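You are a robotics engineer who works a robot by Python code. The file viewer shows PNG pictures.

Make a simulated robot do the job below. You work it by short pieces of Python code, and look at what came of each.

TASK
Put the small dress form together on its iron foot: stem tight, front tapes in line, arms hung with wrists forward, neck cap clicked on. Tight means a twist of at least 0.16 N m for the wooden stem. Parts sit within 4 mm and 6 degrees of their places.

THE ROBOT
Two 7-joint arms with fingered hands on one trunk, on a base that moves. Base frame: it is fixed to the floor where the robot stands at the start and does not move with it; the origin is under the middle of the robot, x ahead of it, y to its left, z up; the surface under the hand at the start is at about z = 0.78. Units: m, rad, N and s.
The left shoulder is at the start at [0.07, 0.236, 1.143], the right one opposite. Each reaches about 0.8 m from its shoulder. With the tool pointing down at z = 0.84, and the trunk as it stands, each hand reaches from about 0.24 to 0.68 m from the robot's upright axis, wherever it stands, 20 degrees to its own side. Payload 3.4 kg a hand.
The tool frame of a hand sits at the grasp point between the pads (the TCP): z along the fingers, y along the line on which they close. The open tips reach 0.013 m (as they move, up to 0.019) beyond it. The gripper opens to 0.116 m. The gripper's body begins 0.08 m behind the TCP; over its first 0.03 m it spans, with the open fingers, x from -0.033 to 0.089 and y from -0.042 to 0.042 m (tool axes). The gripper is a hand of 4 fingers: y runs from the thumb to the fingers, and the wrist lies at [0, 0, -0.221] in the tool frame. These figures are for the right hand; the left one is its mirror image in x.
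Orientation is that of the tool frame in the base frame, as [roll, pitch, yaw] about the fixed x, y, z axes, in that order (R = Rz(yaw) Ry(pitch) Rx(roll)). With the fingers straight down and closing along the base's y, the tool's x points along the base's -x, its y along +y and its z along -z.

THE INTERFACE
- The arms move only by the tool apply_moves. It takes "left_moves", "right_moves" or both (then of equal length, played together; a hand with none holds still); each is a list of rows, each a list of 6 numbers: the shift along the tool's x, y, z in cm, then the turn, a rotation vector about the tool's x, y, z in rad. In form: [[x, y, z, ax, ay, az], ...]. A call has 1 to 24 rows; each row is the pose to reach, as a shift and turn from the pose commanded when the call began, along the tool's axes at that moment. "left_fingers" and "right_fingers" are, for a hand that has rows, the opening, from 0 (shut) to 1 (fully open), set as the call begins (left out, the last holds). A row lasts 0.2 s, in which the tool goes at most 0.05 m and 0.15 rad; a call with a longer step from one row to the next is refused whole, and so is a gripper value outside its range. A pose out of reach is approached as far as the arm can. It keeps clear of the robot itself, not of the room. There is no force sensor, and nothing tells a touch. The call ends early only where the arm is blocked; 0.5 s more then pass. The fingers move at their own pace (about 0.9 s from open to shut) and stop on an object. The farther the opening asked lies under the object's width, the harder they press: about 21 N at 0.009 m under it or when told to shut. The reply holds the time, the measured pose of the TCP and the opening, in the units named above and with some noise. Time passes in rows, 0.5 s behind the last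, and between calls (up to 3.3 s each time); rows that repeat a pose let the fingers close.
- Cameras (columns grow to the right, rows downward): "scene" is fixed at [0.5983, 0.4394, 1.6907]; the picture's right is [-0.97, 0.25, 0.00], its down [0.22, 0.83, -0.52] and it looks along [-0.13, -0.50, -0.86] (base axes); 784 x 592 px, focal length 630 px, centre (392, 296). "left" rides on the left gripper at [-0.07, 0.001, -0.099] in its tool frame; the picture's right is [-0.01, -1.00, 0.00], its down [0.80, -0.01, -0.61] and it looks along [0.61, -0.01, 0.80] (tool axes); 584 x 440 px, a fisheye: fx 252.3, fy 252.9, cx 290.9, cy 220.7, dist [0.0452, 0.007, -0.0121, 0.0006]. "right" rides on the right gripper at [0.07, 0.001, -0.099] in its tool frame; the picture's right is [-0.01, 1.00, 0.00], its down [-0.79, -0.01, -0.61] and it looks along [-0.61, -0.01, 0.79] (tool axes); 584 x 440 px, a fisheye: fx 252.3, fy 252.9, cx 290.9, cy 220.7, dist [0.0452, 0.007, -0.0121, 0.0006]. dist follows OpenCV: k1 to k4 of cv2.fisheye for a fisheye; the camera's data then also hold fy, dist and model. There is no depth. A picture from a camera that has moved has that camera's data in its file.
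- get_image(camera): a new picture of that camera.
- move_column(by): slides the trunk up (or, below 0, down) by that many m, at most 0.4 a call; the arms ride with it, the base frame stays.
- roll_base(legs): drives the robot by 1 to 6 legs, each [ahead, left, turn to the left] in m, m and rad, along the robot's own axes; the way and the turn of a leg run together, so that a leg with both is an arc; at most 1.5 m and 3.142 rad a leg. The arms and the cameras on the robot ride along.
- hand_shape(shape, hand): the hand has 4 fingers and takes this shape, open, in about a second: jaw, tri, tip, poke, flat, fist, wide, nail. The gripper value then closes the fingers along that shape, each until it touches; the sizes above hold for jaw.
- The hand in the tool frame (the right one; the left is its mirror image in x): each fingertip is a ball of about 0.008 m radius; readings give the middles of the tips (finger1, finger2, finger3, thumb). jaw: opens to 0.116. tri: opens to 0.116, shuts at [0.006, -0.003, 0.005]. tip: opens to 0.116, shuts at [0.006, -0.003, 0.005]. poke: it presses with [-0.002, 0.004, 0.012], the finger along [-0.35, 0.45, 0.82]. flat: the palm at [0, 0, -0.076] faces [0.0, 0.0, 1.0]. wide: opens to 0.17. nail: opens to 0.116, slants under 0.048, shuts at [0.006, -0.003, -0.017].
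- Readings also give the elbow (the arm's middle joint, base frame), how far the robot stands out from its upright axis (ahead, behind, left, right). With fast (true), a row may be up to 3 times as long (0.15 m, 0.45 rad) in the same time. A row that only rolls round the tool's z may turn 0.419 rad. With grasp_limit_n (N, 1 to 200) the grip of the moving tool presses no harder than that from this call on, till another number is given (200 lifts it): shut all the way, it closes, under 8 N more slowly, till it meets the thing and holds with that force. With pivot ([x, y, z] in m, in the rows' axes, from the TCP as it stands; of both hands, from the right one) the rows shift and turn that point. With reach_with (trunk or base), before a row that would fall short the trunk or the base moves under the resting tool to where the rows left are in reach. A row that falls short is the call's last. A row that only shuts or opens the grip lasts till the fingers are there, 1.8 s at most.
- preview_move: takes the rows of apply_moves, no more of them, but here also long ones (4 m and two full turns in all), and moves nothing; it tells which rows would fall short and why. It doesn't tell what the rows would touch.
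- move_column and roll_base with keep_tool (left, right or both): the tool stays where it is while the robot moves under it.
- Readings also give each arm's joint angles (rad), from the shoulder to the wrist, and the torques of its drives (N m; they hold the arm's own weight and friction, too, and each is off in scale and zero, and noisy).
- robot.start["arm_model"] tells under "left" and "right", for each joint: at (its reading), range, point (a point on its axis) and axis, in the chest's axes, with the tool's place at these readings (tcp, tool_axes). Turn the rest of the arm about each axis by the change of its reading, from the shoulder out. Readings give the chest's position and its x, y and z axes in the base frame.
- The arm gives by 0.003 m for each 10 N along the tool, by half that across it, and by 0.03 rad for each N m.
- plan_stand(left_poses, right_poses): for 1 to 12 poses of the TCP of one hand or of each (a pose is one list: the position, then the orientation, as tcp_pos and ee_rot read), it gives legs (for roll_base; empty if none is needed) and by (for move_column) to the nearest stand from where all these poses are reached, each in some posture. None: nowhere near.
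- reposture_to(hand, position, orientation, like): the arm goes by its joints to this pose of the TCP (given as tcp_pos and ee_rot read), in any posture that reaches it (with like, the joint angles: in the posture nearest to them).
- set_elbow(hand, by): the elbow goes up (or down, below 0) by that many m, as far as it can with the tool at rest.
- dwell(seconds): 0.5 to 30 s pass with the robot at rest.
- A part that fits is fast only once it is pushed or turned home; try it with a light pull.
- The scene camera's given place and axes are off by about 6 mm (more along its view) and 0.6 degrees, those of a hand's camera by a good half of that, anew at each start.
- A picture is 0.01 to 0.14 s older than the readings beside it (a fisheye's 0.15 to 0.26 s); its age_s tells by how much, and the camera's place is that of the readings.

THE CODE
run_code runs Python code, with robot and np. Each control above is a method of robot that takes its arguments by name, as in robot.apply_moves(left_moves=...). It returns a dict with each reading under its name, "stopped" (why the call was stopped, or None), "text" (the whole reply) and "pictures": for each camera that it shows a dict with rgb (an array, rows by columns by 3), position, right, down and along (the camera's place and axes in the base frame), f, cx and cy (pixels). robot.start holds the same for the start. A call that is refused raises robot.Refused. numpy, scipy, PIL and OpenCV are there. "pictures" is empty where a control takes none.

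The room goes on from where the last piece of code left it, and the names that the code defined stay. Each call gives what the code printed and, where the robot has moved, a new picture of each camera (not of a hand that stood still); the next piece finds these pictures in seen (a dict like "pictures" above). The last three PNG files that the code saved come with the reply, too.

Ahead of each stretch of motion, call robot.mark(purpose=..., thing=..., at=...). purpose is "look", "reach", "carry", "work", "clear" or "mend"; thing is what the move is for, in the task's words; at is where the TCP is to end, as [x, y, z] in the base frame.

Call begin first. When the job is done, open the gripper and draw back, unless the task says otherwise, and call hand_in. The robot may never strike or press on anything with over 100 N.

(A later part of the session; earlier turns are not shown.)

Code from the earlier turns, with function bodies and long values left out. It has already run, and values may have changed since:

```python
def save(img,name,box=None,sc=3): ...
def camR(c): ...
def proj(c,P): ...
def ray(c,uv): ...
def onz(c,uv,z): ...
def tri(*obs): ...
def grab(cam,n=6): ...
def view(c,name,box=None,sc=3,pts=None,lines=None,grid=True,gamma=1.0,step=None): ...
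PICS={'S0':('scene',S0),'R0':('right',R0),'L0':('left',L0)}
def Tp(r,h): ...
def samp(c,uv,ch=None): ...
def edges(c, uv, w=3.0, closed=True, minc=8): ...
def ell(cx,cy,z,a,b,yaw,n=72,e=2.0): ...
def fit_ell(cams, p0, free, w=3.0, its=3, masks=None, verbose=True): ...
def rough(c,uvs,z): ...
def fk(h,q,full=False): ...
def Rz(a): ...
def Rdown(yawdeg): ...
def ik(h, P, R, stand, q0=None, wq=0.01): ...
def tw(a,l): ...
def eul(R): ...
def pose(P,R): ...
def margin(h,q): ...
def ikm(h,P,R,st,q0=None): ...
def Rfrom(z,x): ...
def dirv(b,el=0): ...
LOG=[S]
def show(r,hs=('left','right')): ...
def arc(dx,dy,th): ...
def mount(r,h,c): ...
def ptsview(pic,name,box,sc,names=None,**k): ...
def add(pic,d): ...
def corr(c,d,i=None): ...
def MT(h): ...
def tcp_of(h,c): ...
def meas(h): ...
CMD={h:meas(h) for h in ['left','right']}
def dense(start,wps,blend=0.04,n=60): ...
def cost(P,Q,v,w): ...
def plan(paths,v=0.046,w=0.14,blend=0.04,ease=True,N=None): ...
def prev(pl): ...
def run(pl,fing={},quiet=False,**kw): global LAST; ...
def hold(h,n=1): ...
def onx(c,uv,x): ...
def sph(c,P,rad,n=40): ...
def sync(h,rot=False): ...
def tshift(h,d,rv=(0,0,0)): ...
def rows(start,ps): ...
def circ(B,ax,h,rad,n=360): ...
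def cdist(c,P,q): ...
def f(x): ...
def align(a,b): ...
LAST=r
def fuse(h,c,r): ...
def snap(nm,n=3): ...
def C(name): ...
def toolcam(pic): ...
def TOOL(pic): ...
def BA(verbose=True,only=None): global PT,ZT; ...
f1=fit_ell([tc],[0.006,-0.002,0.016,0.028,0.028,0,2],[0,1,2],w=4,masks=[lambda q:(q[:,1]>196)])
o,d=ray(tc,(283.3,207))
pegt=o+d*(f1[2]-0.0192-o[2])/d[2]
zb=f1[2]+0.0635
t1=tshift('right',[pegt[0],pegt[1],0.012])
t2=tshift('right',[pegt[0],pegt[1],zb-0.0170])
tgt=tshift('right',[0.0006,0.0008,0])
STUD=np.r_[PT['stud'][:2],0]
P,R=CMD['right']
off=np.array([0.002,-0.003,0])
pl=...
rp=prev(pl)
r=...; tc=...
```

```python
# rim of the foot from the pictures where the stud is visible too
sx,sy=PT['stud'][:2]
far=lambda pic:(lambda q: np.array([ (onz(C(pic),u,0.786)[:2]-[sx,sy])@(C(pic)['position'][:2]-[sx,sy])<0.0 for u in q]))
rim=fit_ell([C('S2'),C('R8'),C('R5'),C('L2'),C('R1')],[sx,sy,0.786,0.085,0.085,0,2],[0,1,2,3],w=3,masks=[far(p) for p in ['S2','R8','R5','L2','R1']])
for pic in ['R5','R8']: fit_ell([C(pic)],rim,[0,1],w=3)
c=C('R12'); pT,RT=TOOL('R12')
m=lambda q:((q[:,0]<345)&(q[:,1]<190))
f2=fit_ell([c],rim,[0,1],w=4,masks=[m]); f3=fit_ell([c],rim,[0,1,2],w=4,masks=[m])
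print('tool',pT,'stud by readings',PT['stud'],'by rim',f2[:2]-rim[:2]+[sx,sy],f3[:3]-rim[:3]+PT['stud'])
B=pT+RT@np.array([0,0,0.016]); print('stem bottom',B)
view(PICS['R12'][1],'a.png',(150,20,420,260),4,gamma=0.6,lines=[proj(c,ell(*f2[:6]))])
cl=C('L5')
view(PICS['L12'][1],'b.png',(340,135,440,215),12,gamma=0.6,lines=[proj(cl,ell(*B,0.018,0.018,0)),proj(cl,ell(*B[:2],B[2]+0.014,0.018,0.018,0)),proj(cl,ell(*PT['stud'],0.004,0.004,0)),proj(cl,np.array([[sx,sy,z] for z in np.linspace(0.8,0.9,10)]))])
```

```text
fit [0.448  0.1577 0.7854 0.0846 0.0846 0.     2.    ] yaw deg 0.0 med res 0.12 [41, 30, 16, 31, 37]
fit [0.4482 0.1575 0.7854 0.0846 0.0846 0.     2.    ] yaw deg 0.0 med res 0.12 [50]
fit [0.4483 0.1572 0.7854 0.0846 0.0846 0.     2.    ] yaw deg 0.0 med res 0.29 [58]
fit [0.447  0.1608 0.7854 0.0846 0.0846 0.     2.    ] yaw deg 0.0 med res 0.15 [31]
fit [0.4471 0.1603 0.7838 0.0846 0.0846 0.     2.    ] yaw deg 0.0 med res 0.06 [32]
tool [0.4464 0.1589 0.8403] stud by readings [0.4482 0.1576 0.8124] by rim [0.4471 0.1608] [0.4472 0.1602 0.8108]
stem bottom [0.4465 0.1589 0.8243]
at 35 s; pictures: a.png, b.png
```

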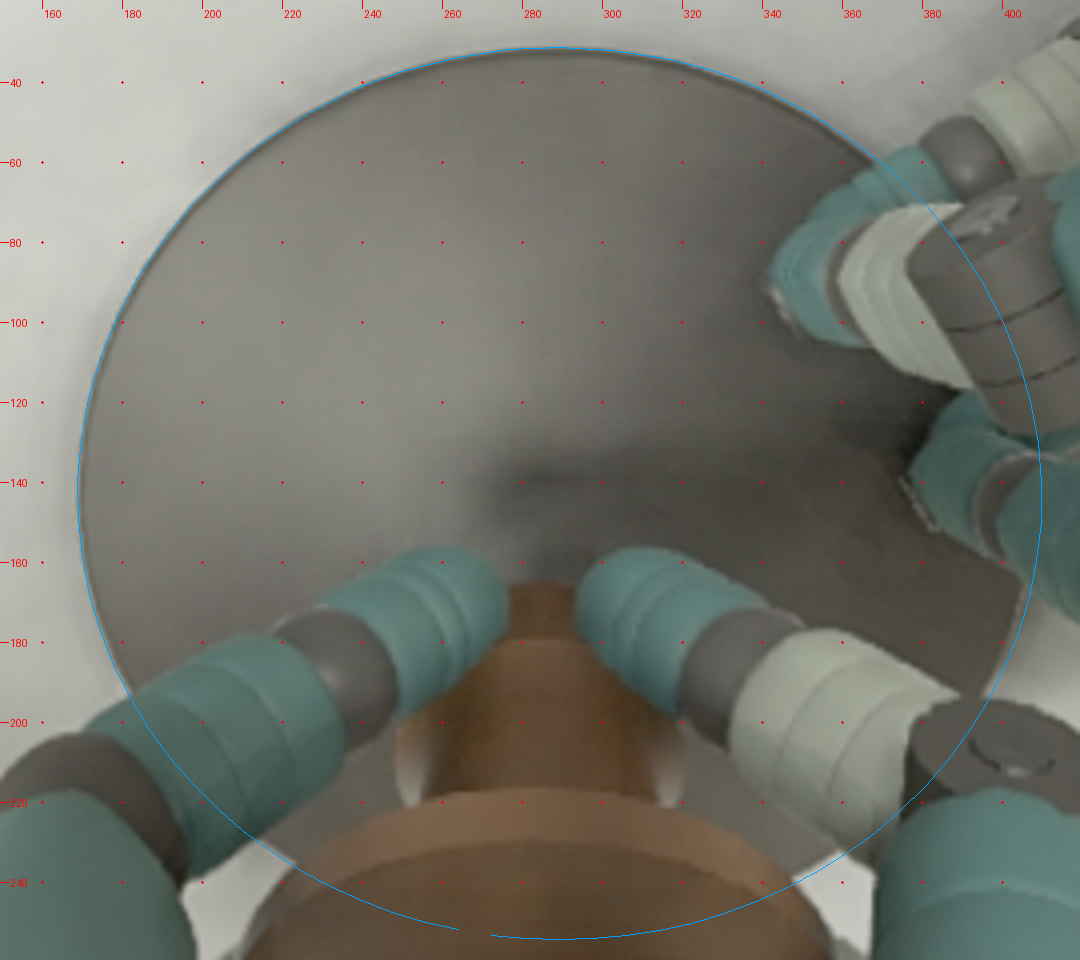

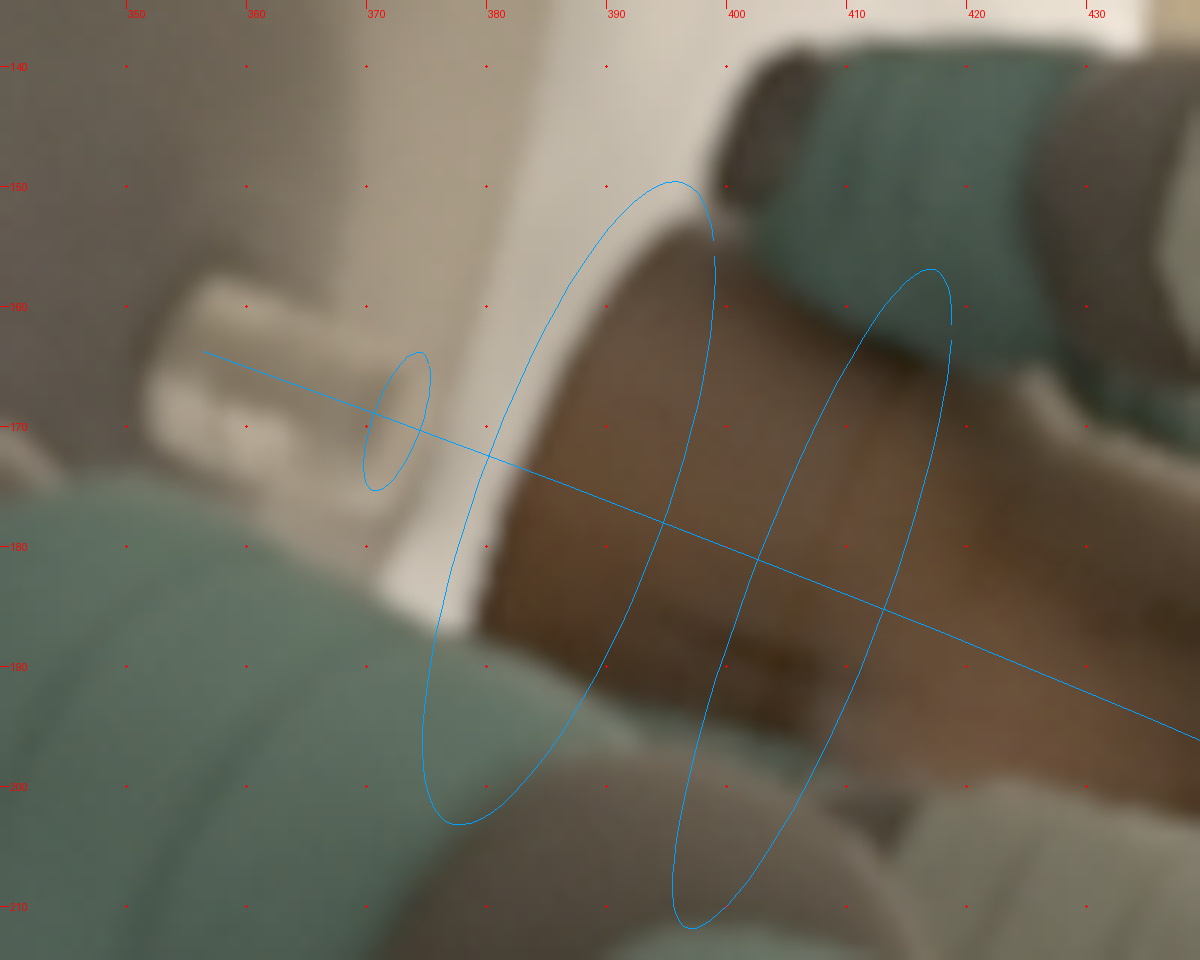

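```python
def wrench(h,r,r0):
    q=np.array(r[h+'_joint angles']); P,R,pts,axs=fk(h,q,True); A=np.array(r['chest axes']).T
    J=np.array([np.r_[A@np.cross(a,P-p),A@a] for p,a in zip(pts,axs)]); d=np.array(r[h+'_joint torques'])-np.array(r0[h+'_joint torques'])
    W=1/np.array([.4,.4,.3,.3,.1,.1,.04]); pr=np.diag([1/20,1/20,1/20,1/.3,1/.3,1/.5])
    return -np.linalg.lstsq(np.vstack([J*W[:,None],pr]),np.r_[d*W,np.zeros(6)],rcond=None)[0]   # outside force on the tool
r0=LAST; P,R=CMD['right']; P=P+[0.0015,0.0016,0]
robot.mark(purpose='carry',thing='wooden stem',at=[0.448,0.158,0.824])
r=run({'right':[(P+[0,0,-z],R) for z in (0.003,0.008,0.012,0.015,0.0175)]}); print(r['right_fingertips'],wrench('right',r,r0))
snap('R13');snap('L13'); tc=toolcam('R13')
view(PICS['R13'][1],'a.png',(150,100,420,350),4,gamma=0.6,lines=[proj(tc,ell(0,0,0.017-h,rd,rd,0)) for h,rd in [(0,0.018),(0.0635,0.028),(0.083,0.0093)]])
view(PICS['L13'][1],'b.png',(330,125,430,205),12,gamma=0.6,lines=[proj(cl,ell(sx,sy,z,0.0175,0.0175,0)) for z in (0.799,0.8124)]+[proj(cl,np.array([[sx,sy,z] for z in np.linspace(0.8,0.9,10)]))])
```

```text
t 36.7 stopped None base [0.1972, -0.1493, 0.519] chest [0.1989, -0.15, 1.2233]
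right p [0.4486 0.1607 0.8273] rot [-3.139  0.002 -2.955] w 0.0101 
   q [ 1.21  -0.244 -1.758  1.143 -1.861  1.346 -2.923] 
   tau [ 5.32 -2.58  2.51  0.85  0.21 -0.61 -0.07] elbow [0.5405, -0.1212, 1.1252]
    right meas [0.4488 0.1607 0.8278] err mm [ 1.2  -1.51  5.25] rot err [-0.003  -0.0043 -0.0045]
[[0.0192, 0.0121, 0.0033], [-0.0182, 0.0123, 0.0035], [-0.0192, -0.012, 0.0027], [0.0187, -0.0108, 0.0038]] [ 2.3353 -2.1824 13.5665  0.1799  0.237  -0.0491]
at 37 s; pictures: scene, right, a.png, b.png
```

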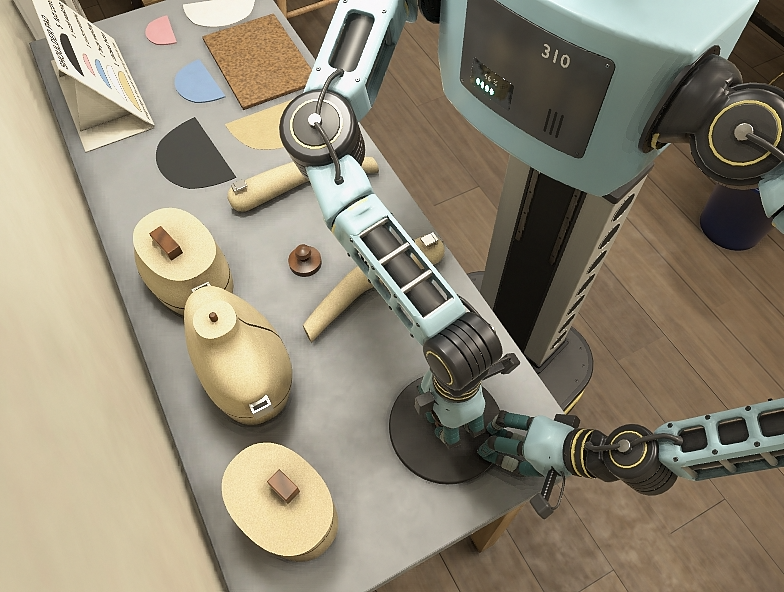

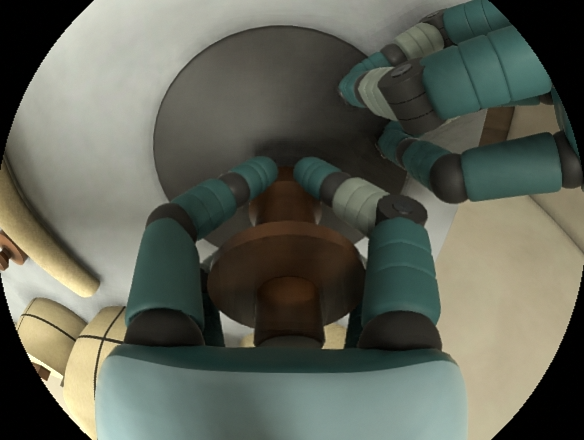

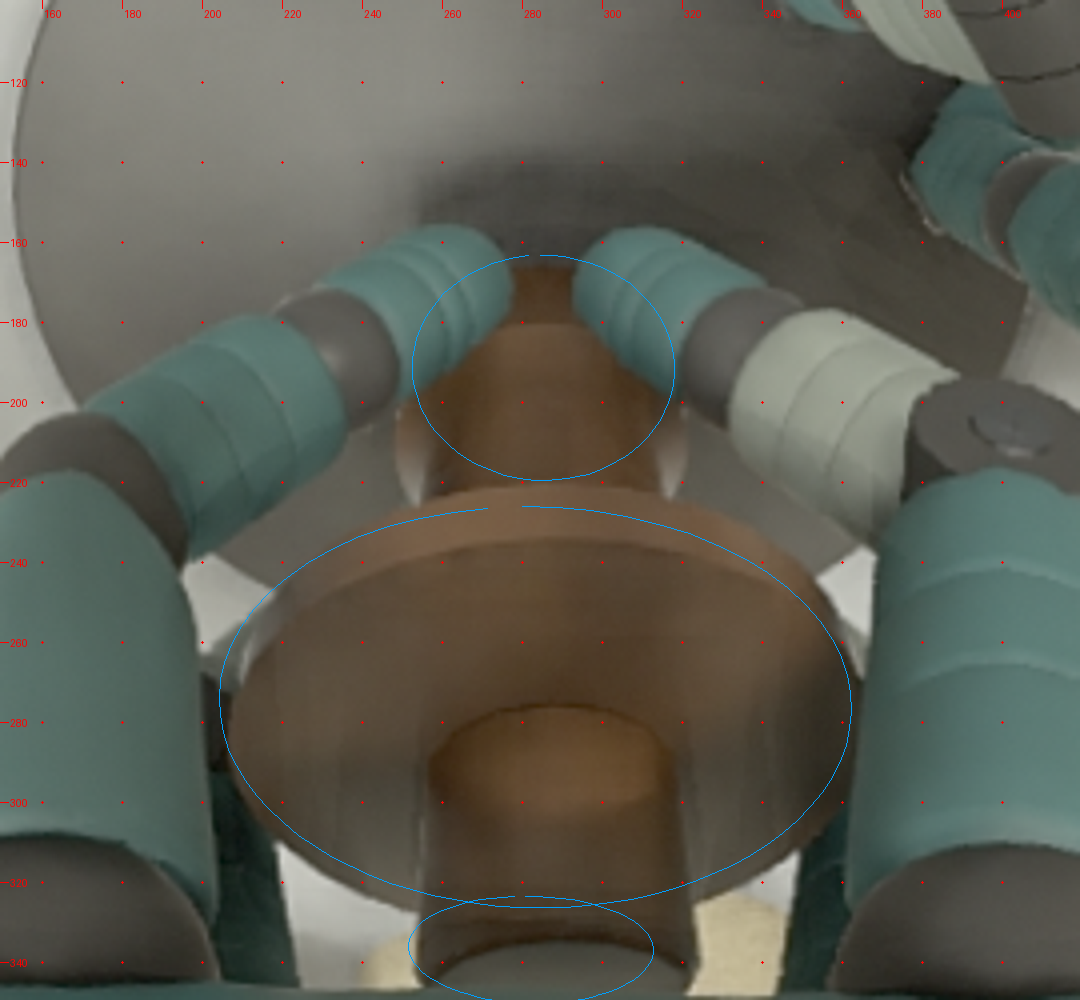

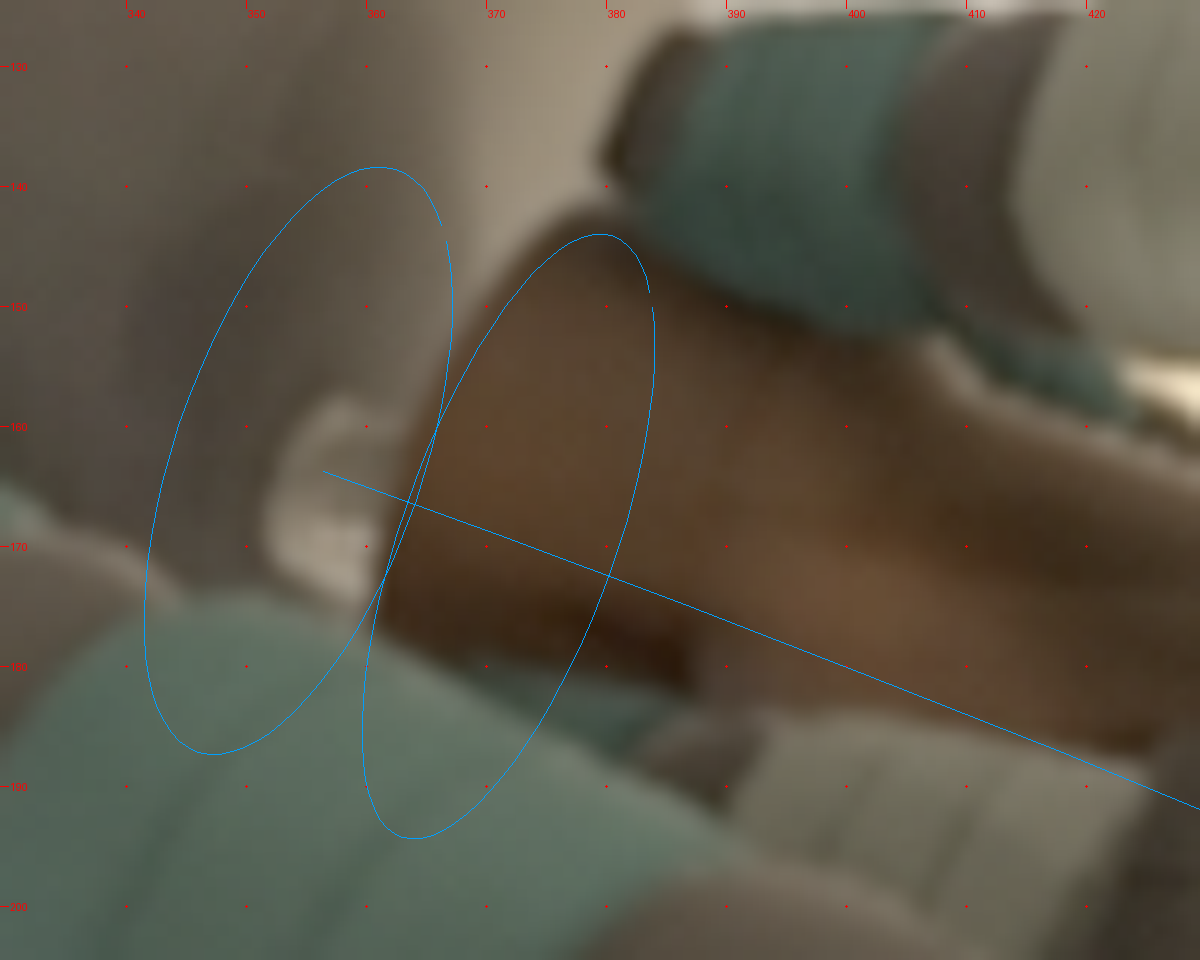

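```python
def foot_rel(pic,m):
    c=C(pic); pT,RT=TOOL(pic); f3=fit_ell([c],rim,[0,1,2],w=5,masks=[m],verbose=False); st=f3[:3]-rim[:3]+PT['stud']
    return st-pT, RT.T@(st-pT), f3
print(foot_rel('R12',m)); print(foot_rel('R13',m))
# the base's size and place in the hand
for pic in ['R10','R13']:
    tc=toolcam(pic); 
    f=fit_ell([tc],[0,0,-0.047,0.028,0.028,0,2],[0,1,2],w=8,masks=[lambda q:(np.abs(q[:,0]-285)>40)&(q[:,1]>275)&(q[:,0]>215)&(q[:,0]<355)|((q[:,1]<250)&(np.abs(q[:,0]-285)<55))])
tc=toolcam('R10'); g=fit_ell([tc],[0.001,0.001,0.017,0.018,0.018,0,2],[0,1,3],w=4,masks=[lambda q:(q[:,1]<182)])
view(PICS['R13'][1],'a.png',(240,145,330,235),11,gamma=0.5,lines=[proj(toolcam('R13'),ell(0,0,0.016-h,0.018,0.018,0)) for h in (0,0.015)])
view(PICS['R10'][1],'b.png',(240,145,330,235),11,gamma=0.5,lines=[proj(tc,ell(g[0],g[1],0.017-h,g[3],g[3],0)) for h in (0,0.015)])
```

```text
(array([ 0.0007,  0.0012, -0.0295]), array([-0.0009,  0.0012,  0.0295]), array([0.4471, 0.1603, 0.7838, 0.0846, 0.0846, 0.    , 2.    ]))
(array([-0.0009, -0.0039, -0.0148]), array([ 0.0016, -0.0036,  0.0148]), array([0.4477, 0.1569, 0.7858, 0.0846, 0.0846, 0.    , 2.    ]))
fit [ 0.0012  0.0012 -0.0467  0.028   0.028   0.      2.    ] yaw deg 0.0 med res 0.06 [35]
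fit [-0.0004  0.0004 -0.049   0.028   0.028   0.      2.    ] yaw deg 0.0 med res 0.22 [24]
fit [0.0015 0.0013 0.017  0.0181 0.0181 0.     2.    ] yaw deg 0.0 med res 0.09 [29]
at 37 s; pictures: a.png, b.png
```

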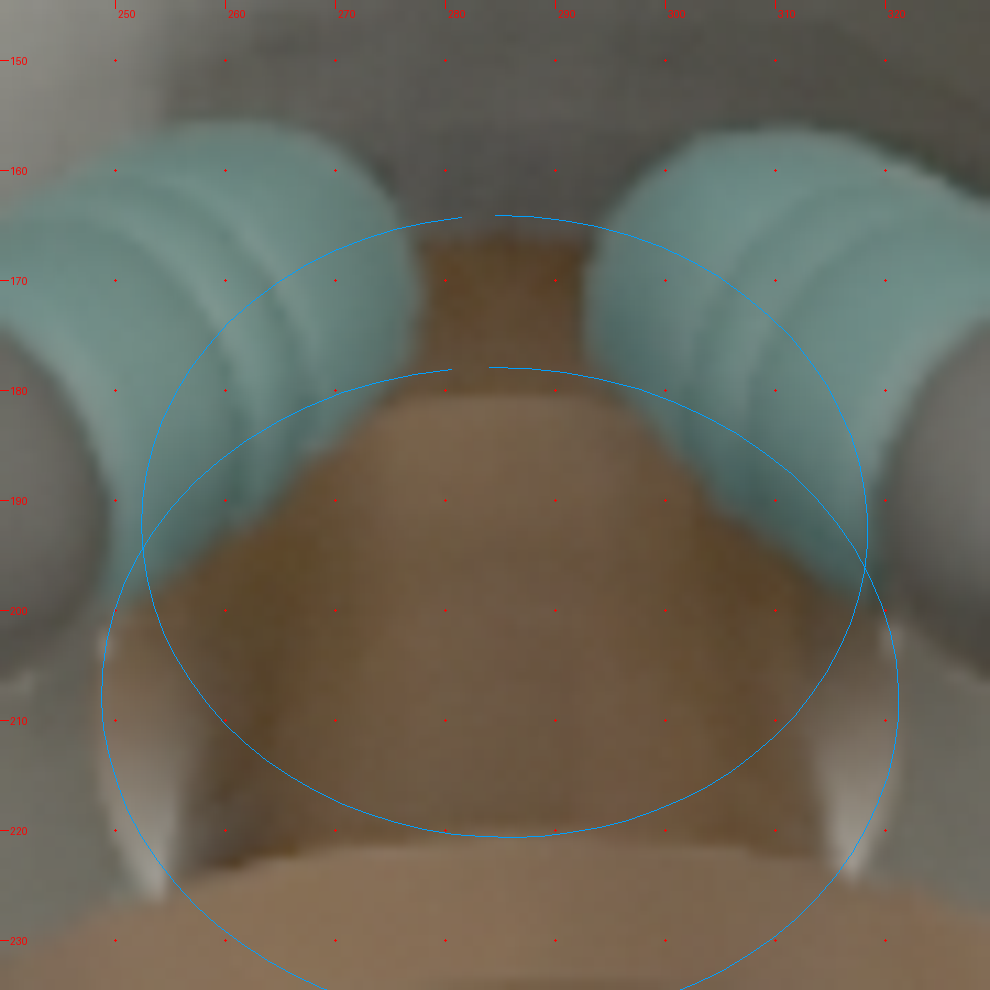

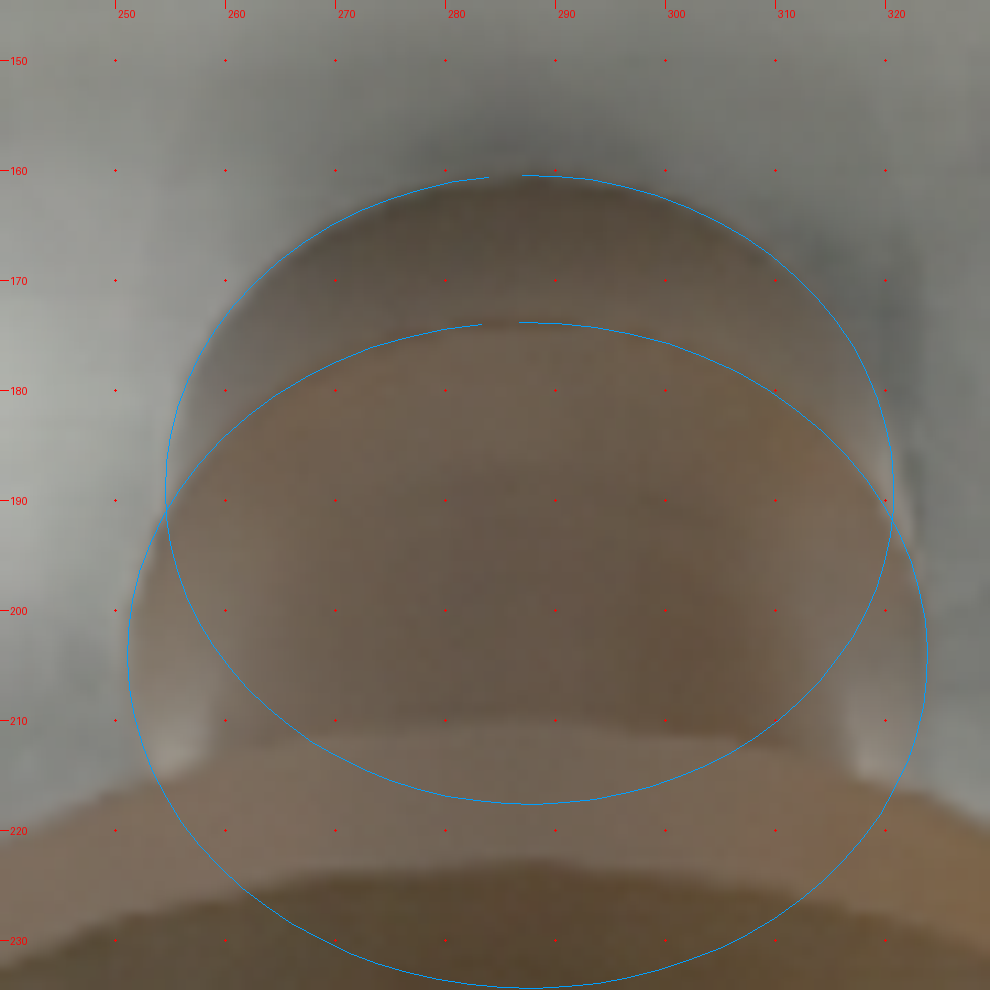

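```python
def settle():
    global LAST
    LAST=robot.dwell(seconds=0.5); LOG.append(LAST); return LAST
P,R=CMD['right']; d=np.array([-0.0011,-0.0036,0])
r=run({'right':[(P+[0,0,0.0045],R),(P+d*0.7+[0,0,0.0052],R),(P+d+[0,0,0.0045],R),(P+d+[0,0,0.002],R),(P+d+[0,0,-0.001],R)]},quiet=True)
r=settle(); show(r,['right']); print(CMD['right'][0],meas('right')[0],wrench('right',r,r0))
snap('R14');snap('L14'); print(foot_rel('R14',m))
view(PICS['L14'][1],'b.png',(330,125,430,205),12,gamma=0.6,lines=[proj(cl,ell(sx,sy,z,0.018,0.018,0)) for z in (0.799,0.8124)]+[proj(cl,np.array([[sx,sy,z] for z in np.linspace(0.8,0.9,10)]))])
```

```text
t 38.9 stopped None base [0.1972, -0.1493, 0.519] chest [0.1993, -0.1472, 1.2213]
right p [0.4485 0.1581 0.8222] rot [-3.139  0.    -2.955] w 0.0095 
   q [ 1.204 -0.229 -1.77   1.168 -1.868  1.337 -2.909] 
   tau [10.96 -1.14  5.24  0.82 -0.38  0.29 -0.05] elbow [0.5411, -0.1248, 1.1243]
[0.4466 0.1586 0.8215] [0.4483 0.1567 0.8231] [-2.2883  1.5483 -1.1181 -0.0388  0.1387 -0.034 ]
(array([-0.0002, -0.0001, -0.0095]), array([0.0003, 0.    , 0.0095]), array([0.448 , 0.1574, 0.7862, 0.0846, 0.0846, 0.    , 2.    ]))
at 39 s; pictures: scene, right, b.png
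```

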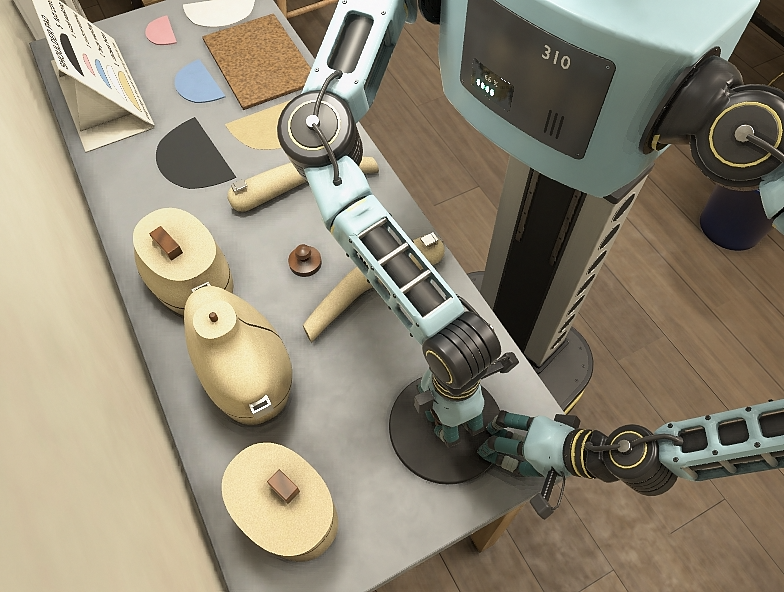

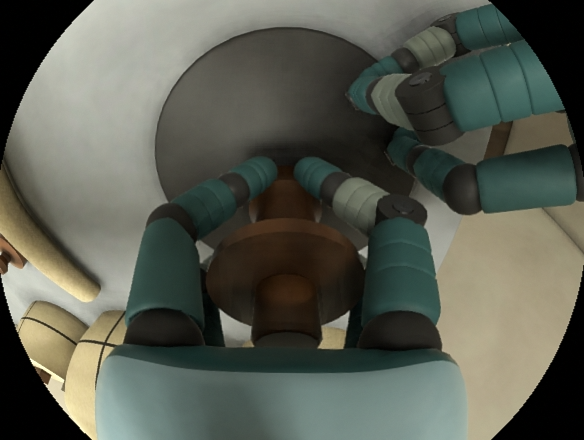

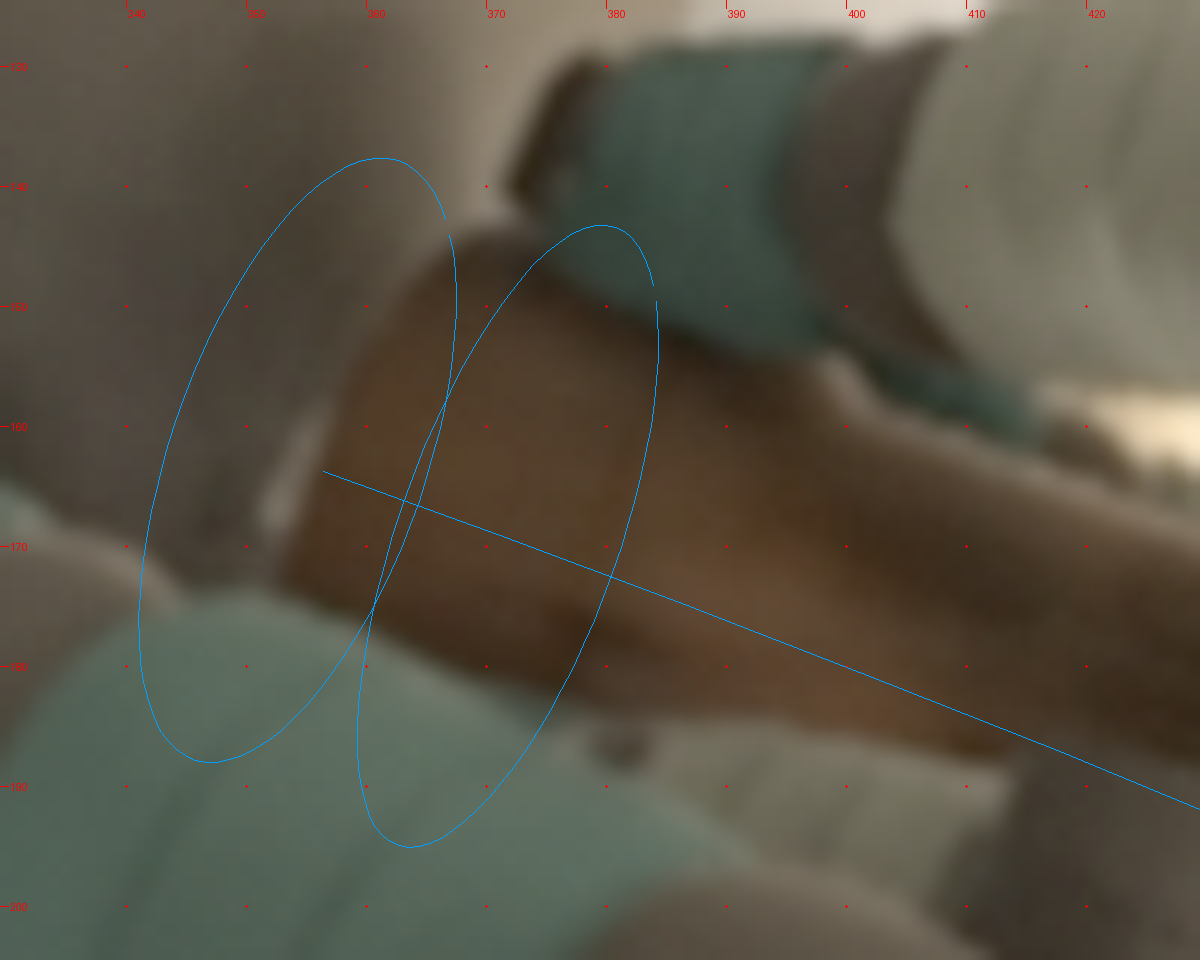

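```python
r1=LAST; P,R=CMD['right']
robot.mark(purpose='work',thing='wooden stem',at=[0.448,0.158,0.815])
r=run({'right':[(P+[0,0,-0.003],R),(P+[0,0,-0.005],R),(P+[0,0,-0.005],R)]}); print(wrench('right',r,r1),wrench('right',r,r0))
snap('R15');snap('L15'); print(foot_rel('R15',m))
P,R=CMD['right']
pl={'right':[(P+[0,0,-0.003*k/20],Rz(-np.radians(16*k))@R) for k in range(1,21)]}
prev(pl)
view(PICS['L15'][1],'b.png',(330,125,430,205),10,gamma=0.6,lines=[proj(cl,ell(sx,sy,z,0.018,0.018,0)) for z in (0.799,0.8124)])
```

```text
t 40.1 stopped None base [0.1972, -0.1493, 0.519] chest [0.199, -0.1499, 1.2231]
right p [0.4474 0.1585 0.821 ] rot [-3.139  0.    -2.955] w 0.0095 
   q [ 1.199 -0.236 -1.772  1.152 -1.868  1.332 -2.916] 
   tau [ 9.02 -1.17  3.92  0.12 -0.63 -0.4  -0.02] elbow [0.5404, -0.1201, 1.1239]
    right meas [0.4475 0.158  0.8219] err mm [ 0.94 -0.63  5.42] rot err [-0.0024 -0.0037 -0.0042]
[ 0.61   -3.714   8.0816  0.0742  0.0975  0.0305] [-1.6667 -2.1469  6.9334  0.0361  0.2369 -0.0033]
(array([ 0.0002, -0.0002, -0.0072]), array([-0.0001, -0.0002,  0.0072]), array([0.4475, 0.1581, 0.7873, 0.0846, 0.0846, 0.    , 2.    ]))
20 rows; every row is in reach
right fingertips at the last pose, as now bent (base frame): [[0.427, 0.15, 0.81], [0.452, 0.179, 0.81], [0.47, 0.164, 0.81], [0.446, 0.135, 0.81]]
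at 40 s; pictures: scene, b.png
```

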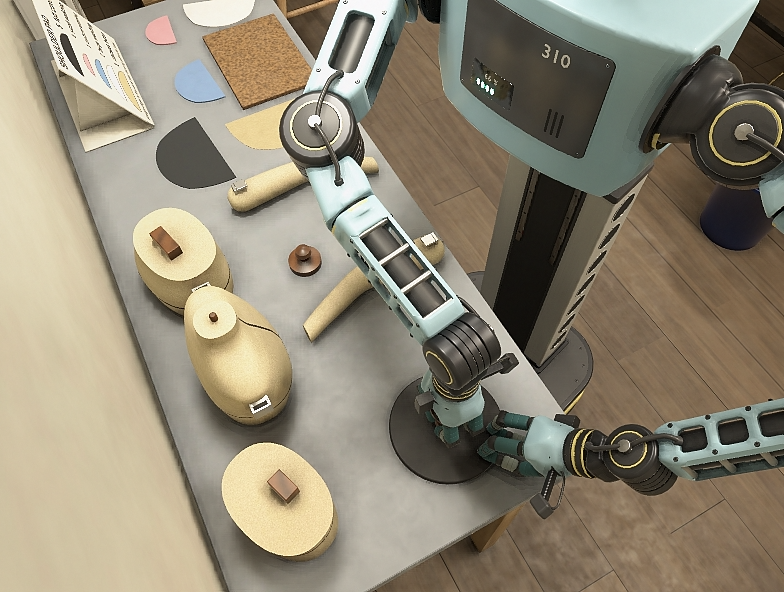

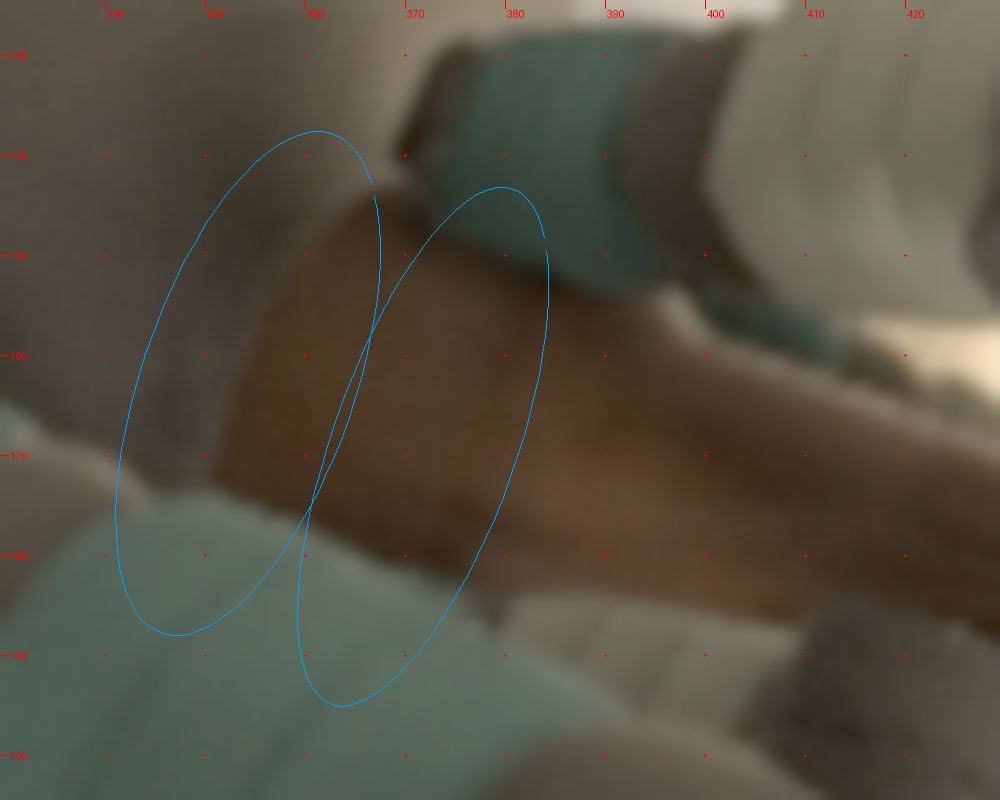

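```python
def turn(deg,dz,step=18,**kw):
    P,R=CMD['right']; n=int(np.ceil(abs(deg)/step))
    ps=[(P+[0,0,dz*k/n],R@Rz(np.radians(deg*k/n))) for k in range(1,n+1)]
    try: return run({'right':ps},**kw)
    except robot.Refused as e:
        print('refused',e); return run({'right':ps},fast=True,**kw)
r=turn(210,-0.0015,grasp_limit_n=10); print(r['right_fingertips'],wrench('right',r,r1))
snap('R16');snap('L16');snap('S16')
view(PICS['L16'][1],'b.png',(330,125,430,205),10,gamma=0.6,lines=[proj(cl,ell(sx,sy,z,0.018,0.018,0)) for z in (0.799,0.8124)])
```

```text
t 43.2 stopped None base [0.1972, -0.1493, 0.519] chest [0.1985, -0.1498, 1.2243]
right p [0.4472 0.1579 0.8196] rot [-3.136 -0.002 -0.333] w 0.0093 
   q [ 0.874 -0.225 -1.398  1.157 -2.325  1.564  0.604] 
   tau [ 6.23 -2.06  3.01  0.91 -0.58 -0.3   0.05] elbow [0.508, -0.1404, 1.0636]
    right meas [0.4476 0.1566 0.8202] err mm [ 1.01 -2.05  5.21] rot err [ 0.0059 -0.0033  0.0004]
[[0.0187, 0.0122, 0.003], [-0.0191, 0.0117, 0.0051], [-0.0185, -0.013, 0.0025], [0.0191, -0.0126, 0.0051]] [ 5.5361 -1.9763  9.6648 -0.2019  1.0468  0.0992]
at 43 s; pictures: scene, right, b.png
```

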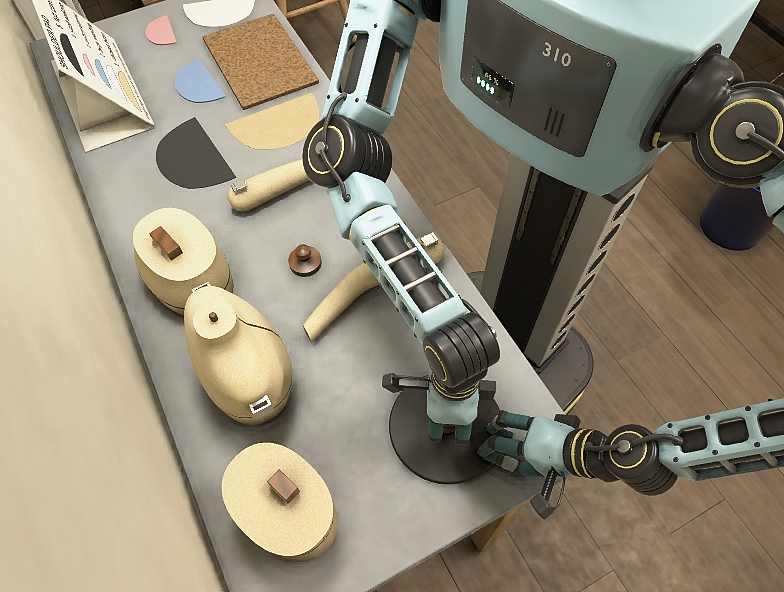

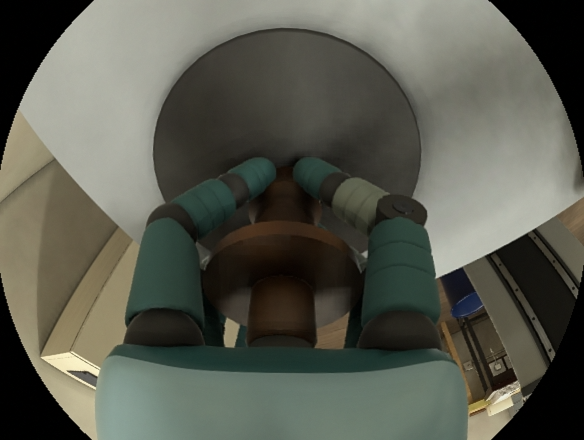

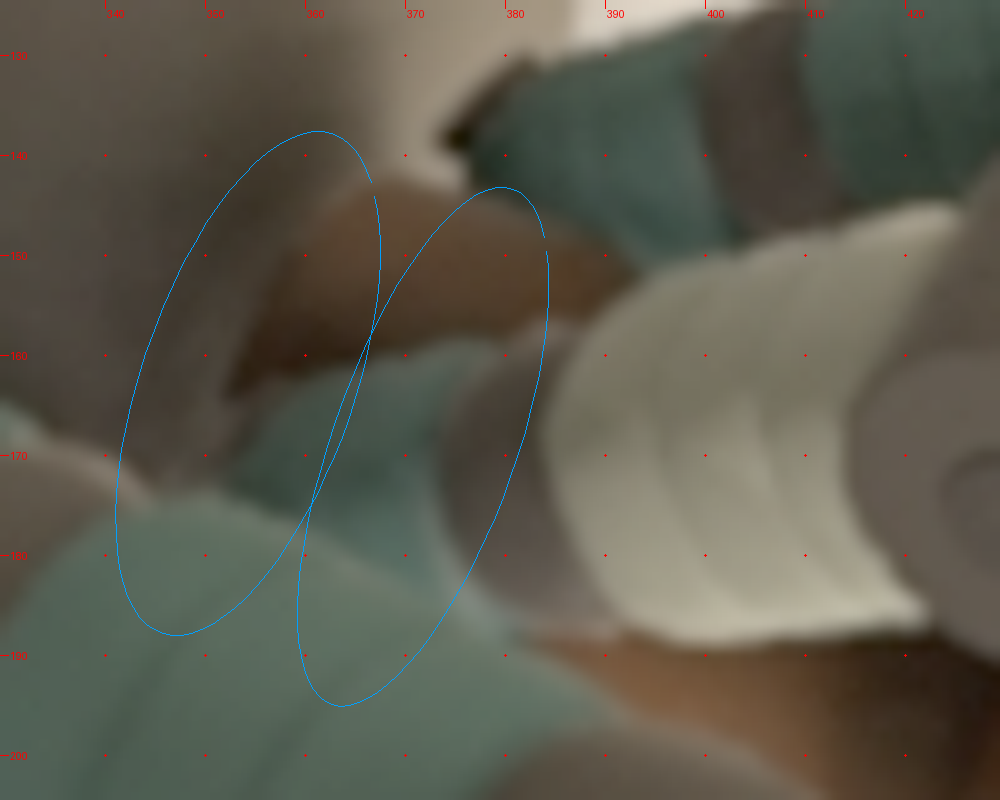

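```python
r=turn(70,-0.0003); print(r['right_fingertips'])
if r['right_joint torques'][6]<0.25:
    r=turn(55,-0.0002); print(r['right_fingertips'])
snap('R17');snap('L17');snap('S17')
view(PICS['L17'][1],'b.png',(330,125,430,205),10,gamma=0.6,lines=[proj(cl,ell(sx,sy,z,0.018,0.018,0)) for z in (0.799,0.8124)])
```

```text
t 44.6 stopped None base [0.1972, -0.1493, 0.519] chest [0.1979, -0.1494, 1.2225]
right p [0.4468 0.1581 0.8193] rot [-3.137  0.001 -1.547] w 0.0093 
   q [ 0.831 -0.239 -1.344  1.154 -2.393  1.599  1.792] 
   tau [ 5.99 -2.52  2.83  0.83 -0.27 -0.23  0.09] elbow [0.5035, -0.1429, 1.0515]
    right meas [0.447  0.1572 0.8192] err mm [ 0.47 -1.39  4.51] rot err [ 0.0017 -0.0055  0.006 ]
[[0.0187, 0.0122, 0.003], [-0.0193, 0.0118, 0.0035], [-0.0196, -0.0119, 0.0031], [0.0191, -0.0126, 0.0051]]
t 46.1 stopped None base [0.1972, -0.1493, 0.519] chest [0.1979, -0.1491, 1.2233]
right p [0.4469 0.1583 0.8191] rot [-3.14   0.001 -2.51 ] w 0.0093 
   q [ 0.808 -0.246 -1.312  1.15  -2.424  1.614  2.733] 
   tau [ 6.78 -1.17  2.73  1.99 -0.67  0.02 -0.02] elbow [0.498, -0.1427, 1.0497]
    right meas [0.4472 0.1578 0.8186] err mm [ 0.62 -0.85  4.13] rot err [-0.0033 -0.0013  0.0044]
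[[0.0187, 0.0122, 0.003], [-0.0193, 0.0118, 0.0035], [-0.0196, -0.0119, 0.0031], [0.0191, -0.0126, 0.0051]]
at 46 s; pictures: scene, right, b.png
```

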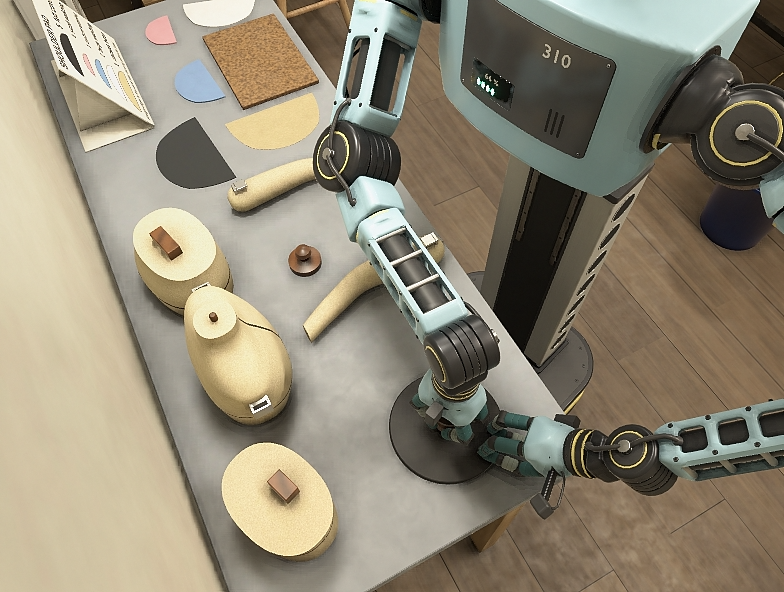

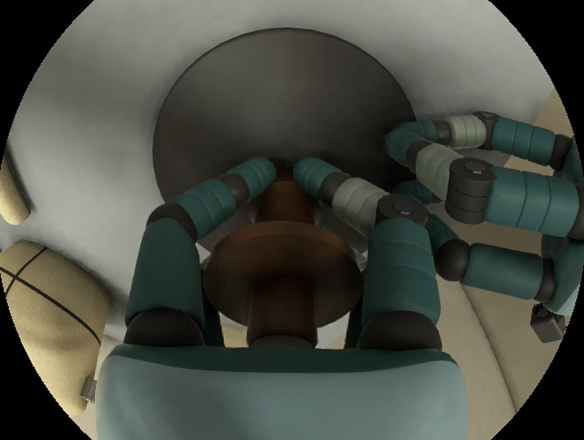

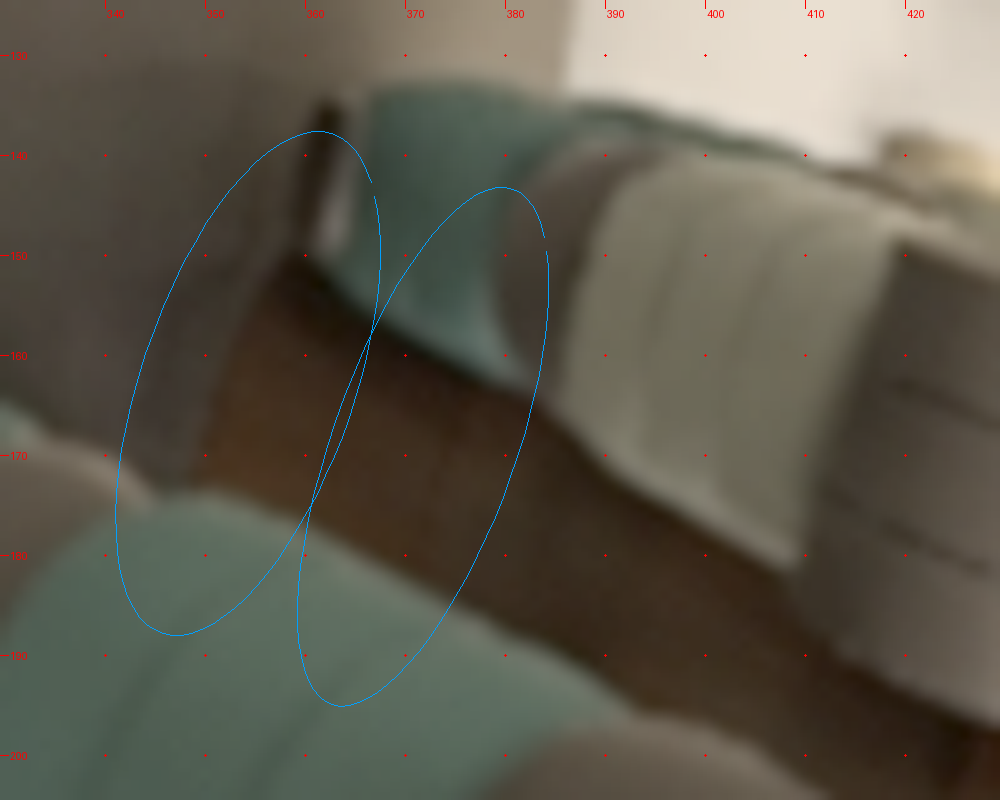

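```python
def rewind(deg,dz=0.0):
    P,R=CMD['right']
    run({'right':[(P+[0,0,dz],R)]*2},{'right':0.26},quiet=True); print(LAST['right_width'],LAST['right_fingertips'])
    turn(-deg,0,step=23,quiet=True); print('rewound q7',LAST['right_joint angles'][6],'tau7',LAST['right_joint torques'][6],LAST['right_width'])
    run(hold('right',4),{'right':0.0},quiet=True); print('closed',LAST['right_width'],LAST['right_fingertips'],LAST['right_joint torques'][6],LAST['right_tcp_pos'])
def stroke(parts,pitch=0.0015,lim=0.22):
    for d in parts:
        r=turn(d,-pitch*d/360,step=20,quiet=True)
        print('turned',d,'q7',r['right_joint angles'][6],'tau7',r['right_joint torques'][6],'z',r['right_tcp_pos'][2],'cmd z',CMD['right'][0][2].round(4),r['right_width'],r['stopped'])
        if r['right_joint torques'][6]>lim or r['stopped']: break
rewind(330,0.003)
stroke([110,110,110])
print(LAST['right_fingertips'])
snap('R18');snap('L18');snap('S18')
view(PICS['L18'][1],'b.png',(330,125,430,205),10,gamma=0.6,lines=[proj(cl,ell(sx,sy,z,0.018,0.018,0)) for z in (0.799,0.8124)])
```

```text
0.0313 [[0.019, 0.0238, 0.0048], [-0.0198, 0.025, 0.0052], [-0.0187, -0.024, 0.005], [0.0192, -0.024, 0.0054]]
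rewound q7 -2.812 tau7 -0.06 0.0298
closed 0.0125 [[0.0187, 0.0151, 0.005], [-0.0191, 0.0124, 0.0036], [-0.0188, -0.0139, 0.0036], [0.0195, -0.0123, 0.0041]] -0.03 [0.4482, 0.1578, 0.8173]
turned 110 q7 -0.922 tau7 0.05 z 0.8166 cmd z 0.817 0.0123 None
turned 110 q7 0.946 tau7 0.03 z 0.8166 cmd z 0.8166 0.0114 None
turned 110 q7 2.751 tau7 0.03 z 0.8171 cmd z 0.8161 0.0108 None
[[0.0192, 0.0142, 0.0054], [-0.0185, 0.0112, 0.0039], [-0.0195, -0.0118, 0.0035], [0.0195, -0.0123, 0.0041]]
at 58 s; pictures: scene, right, b.png
```

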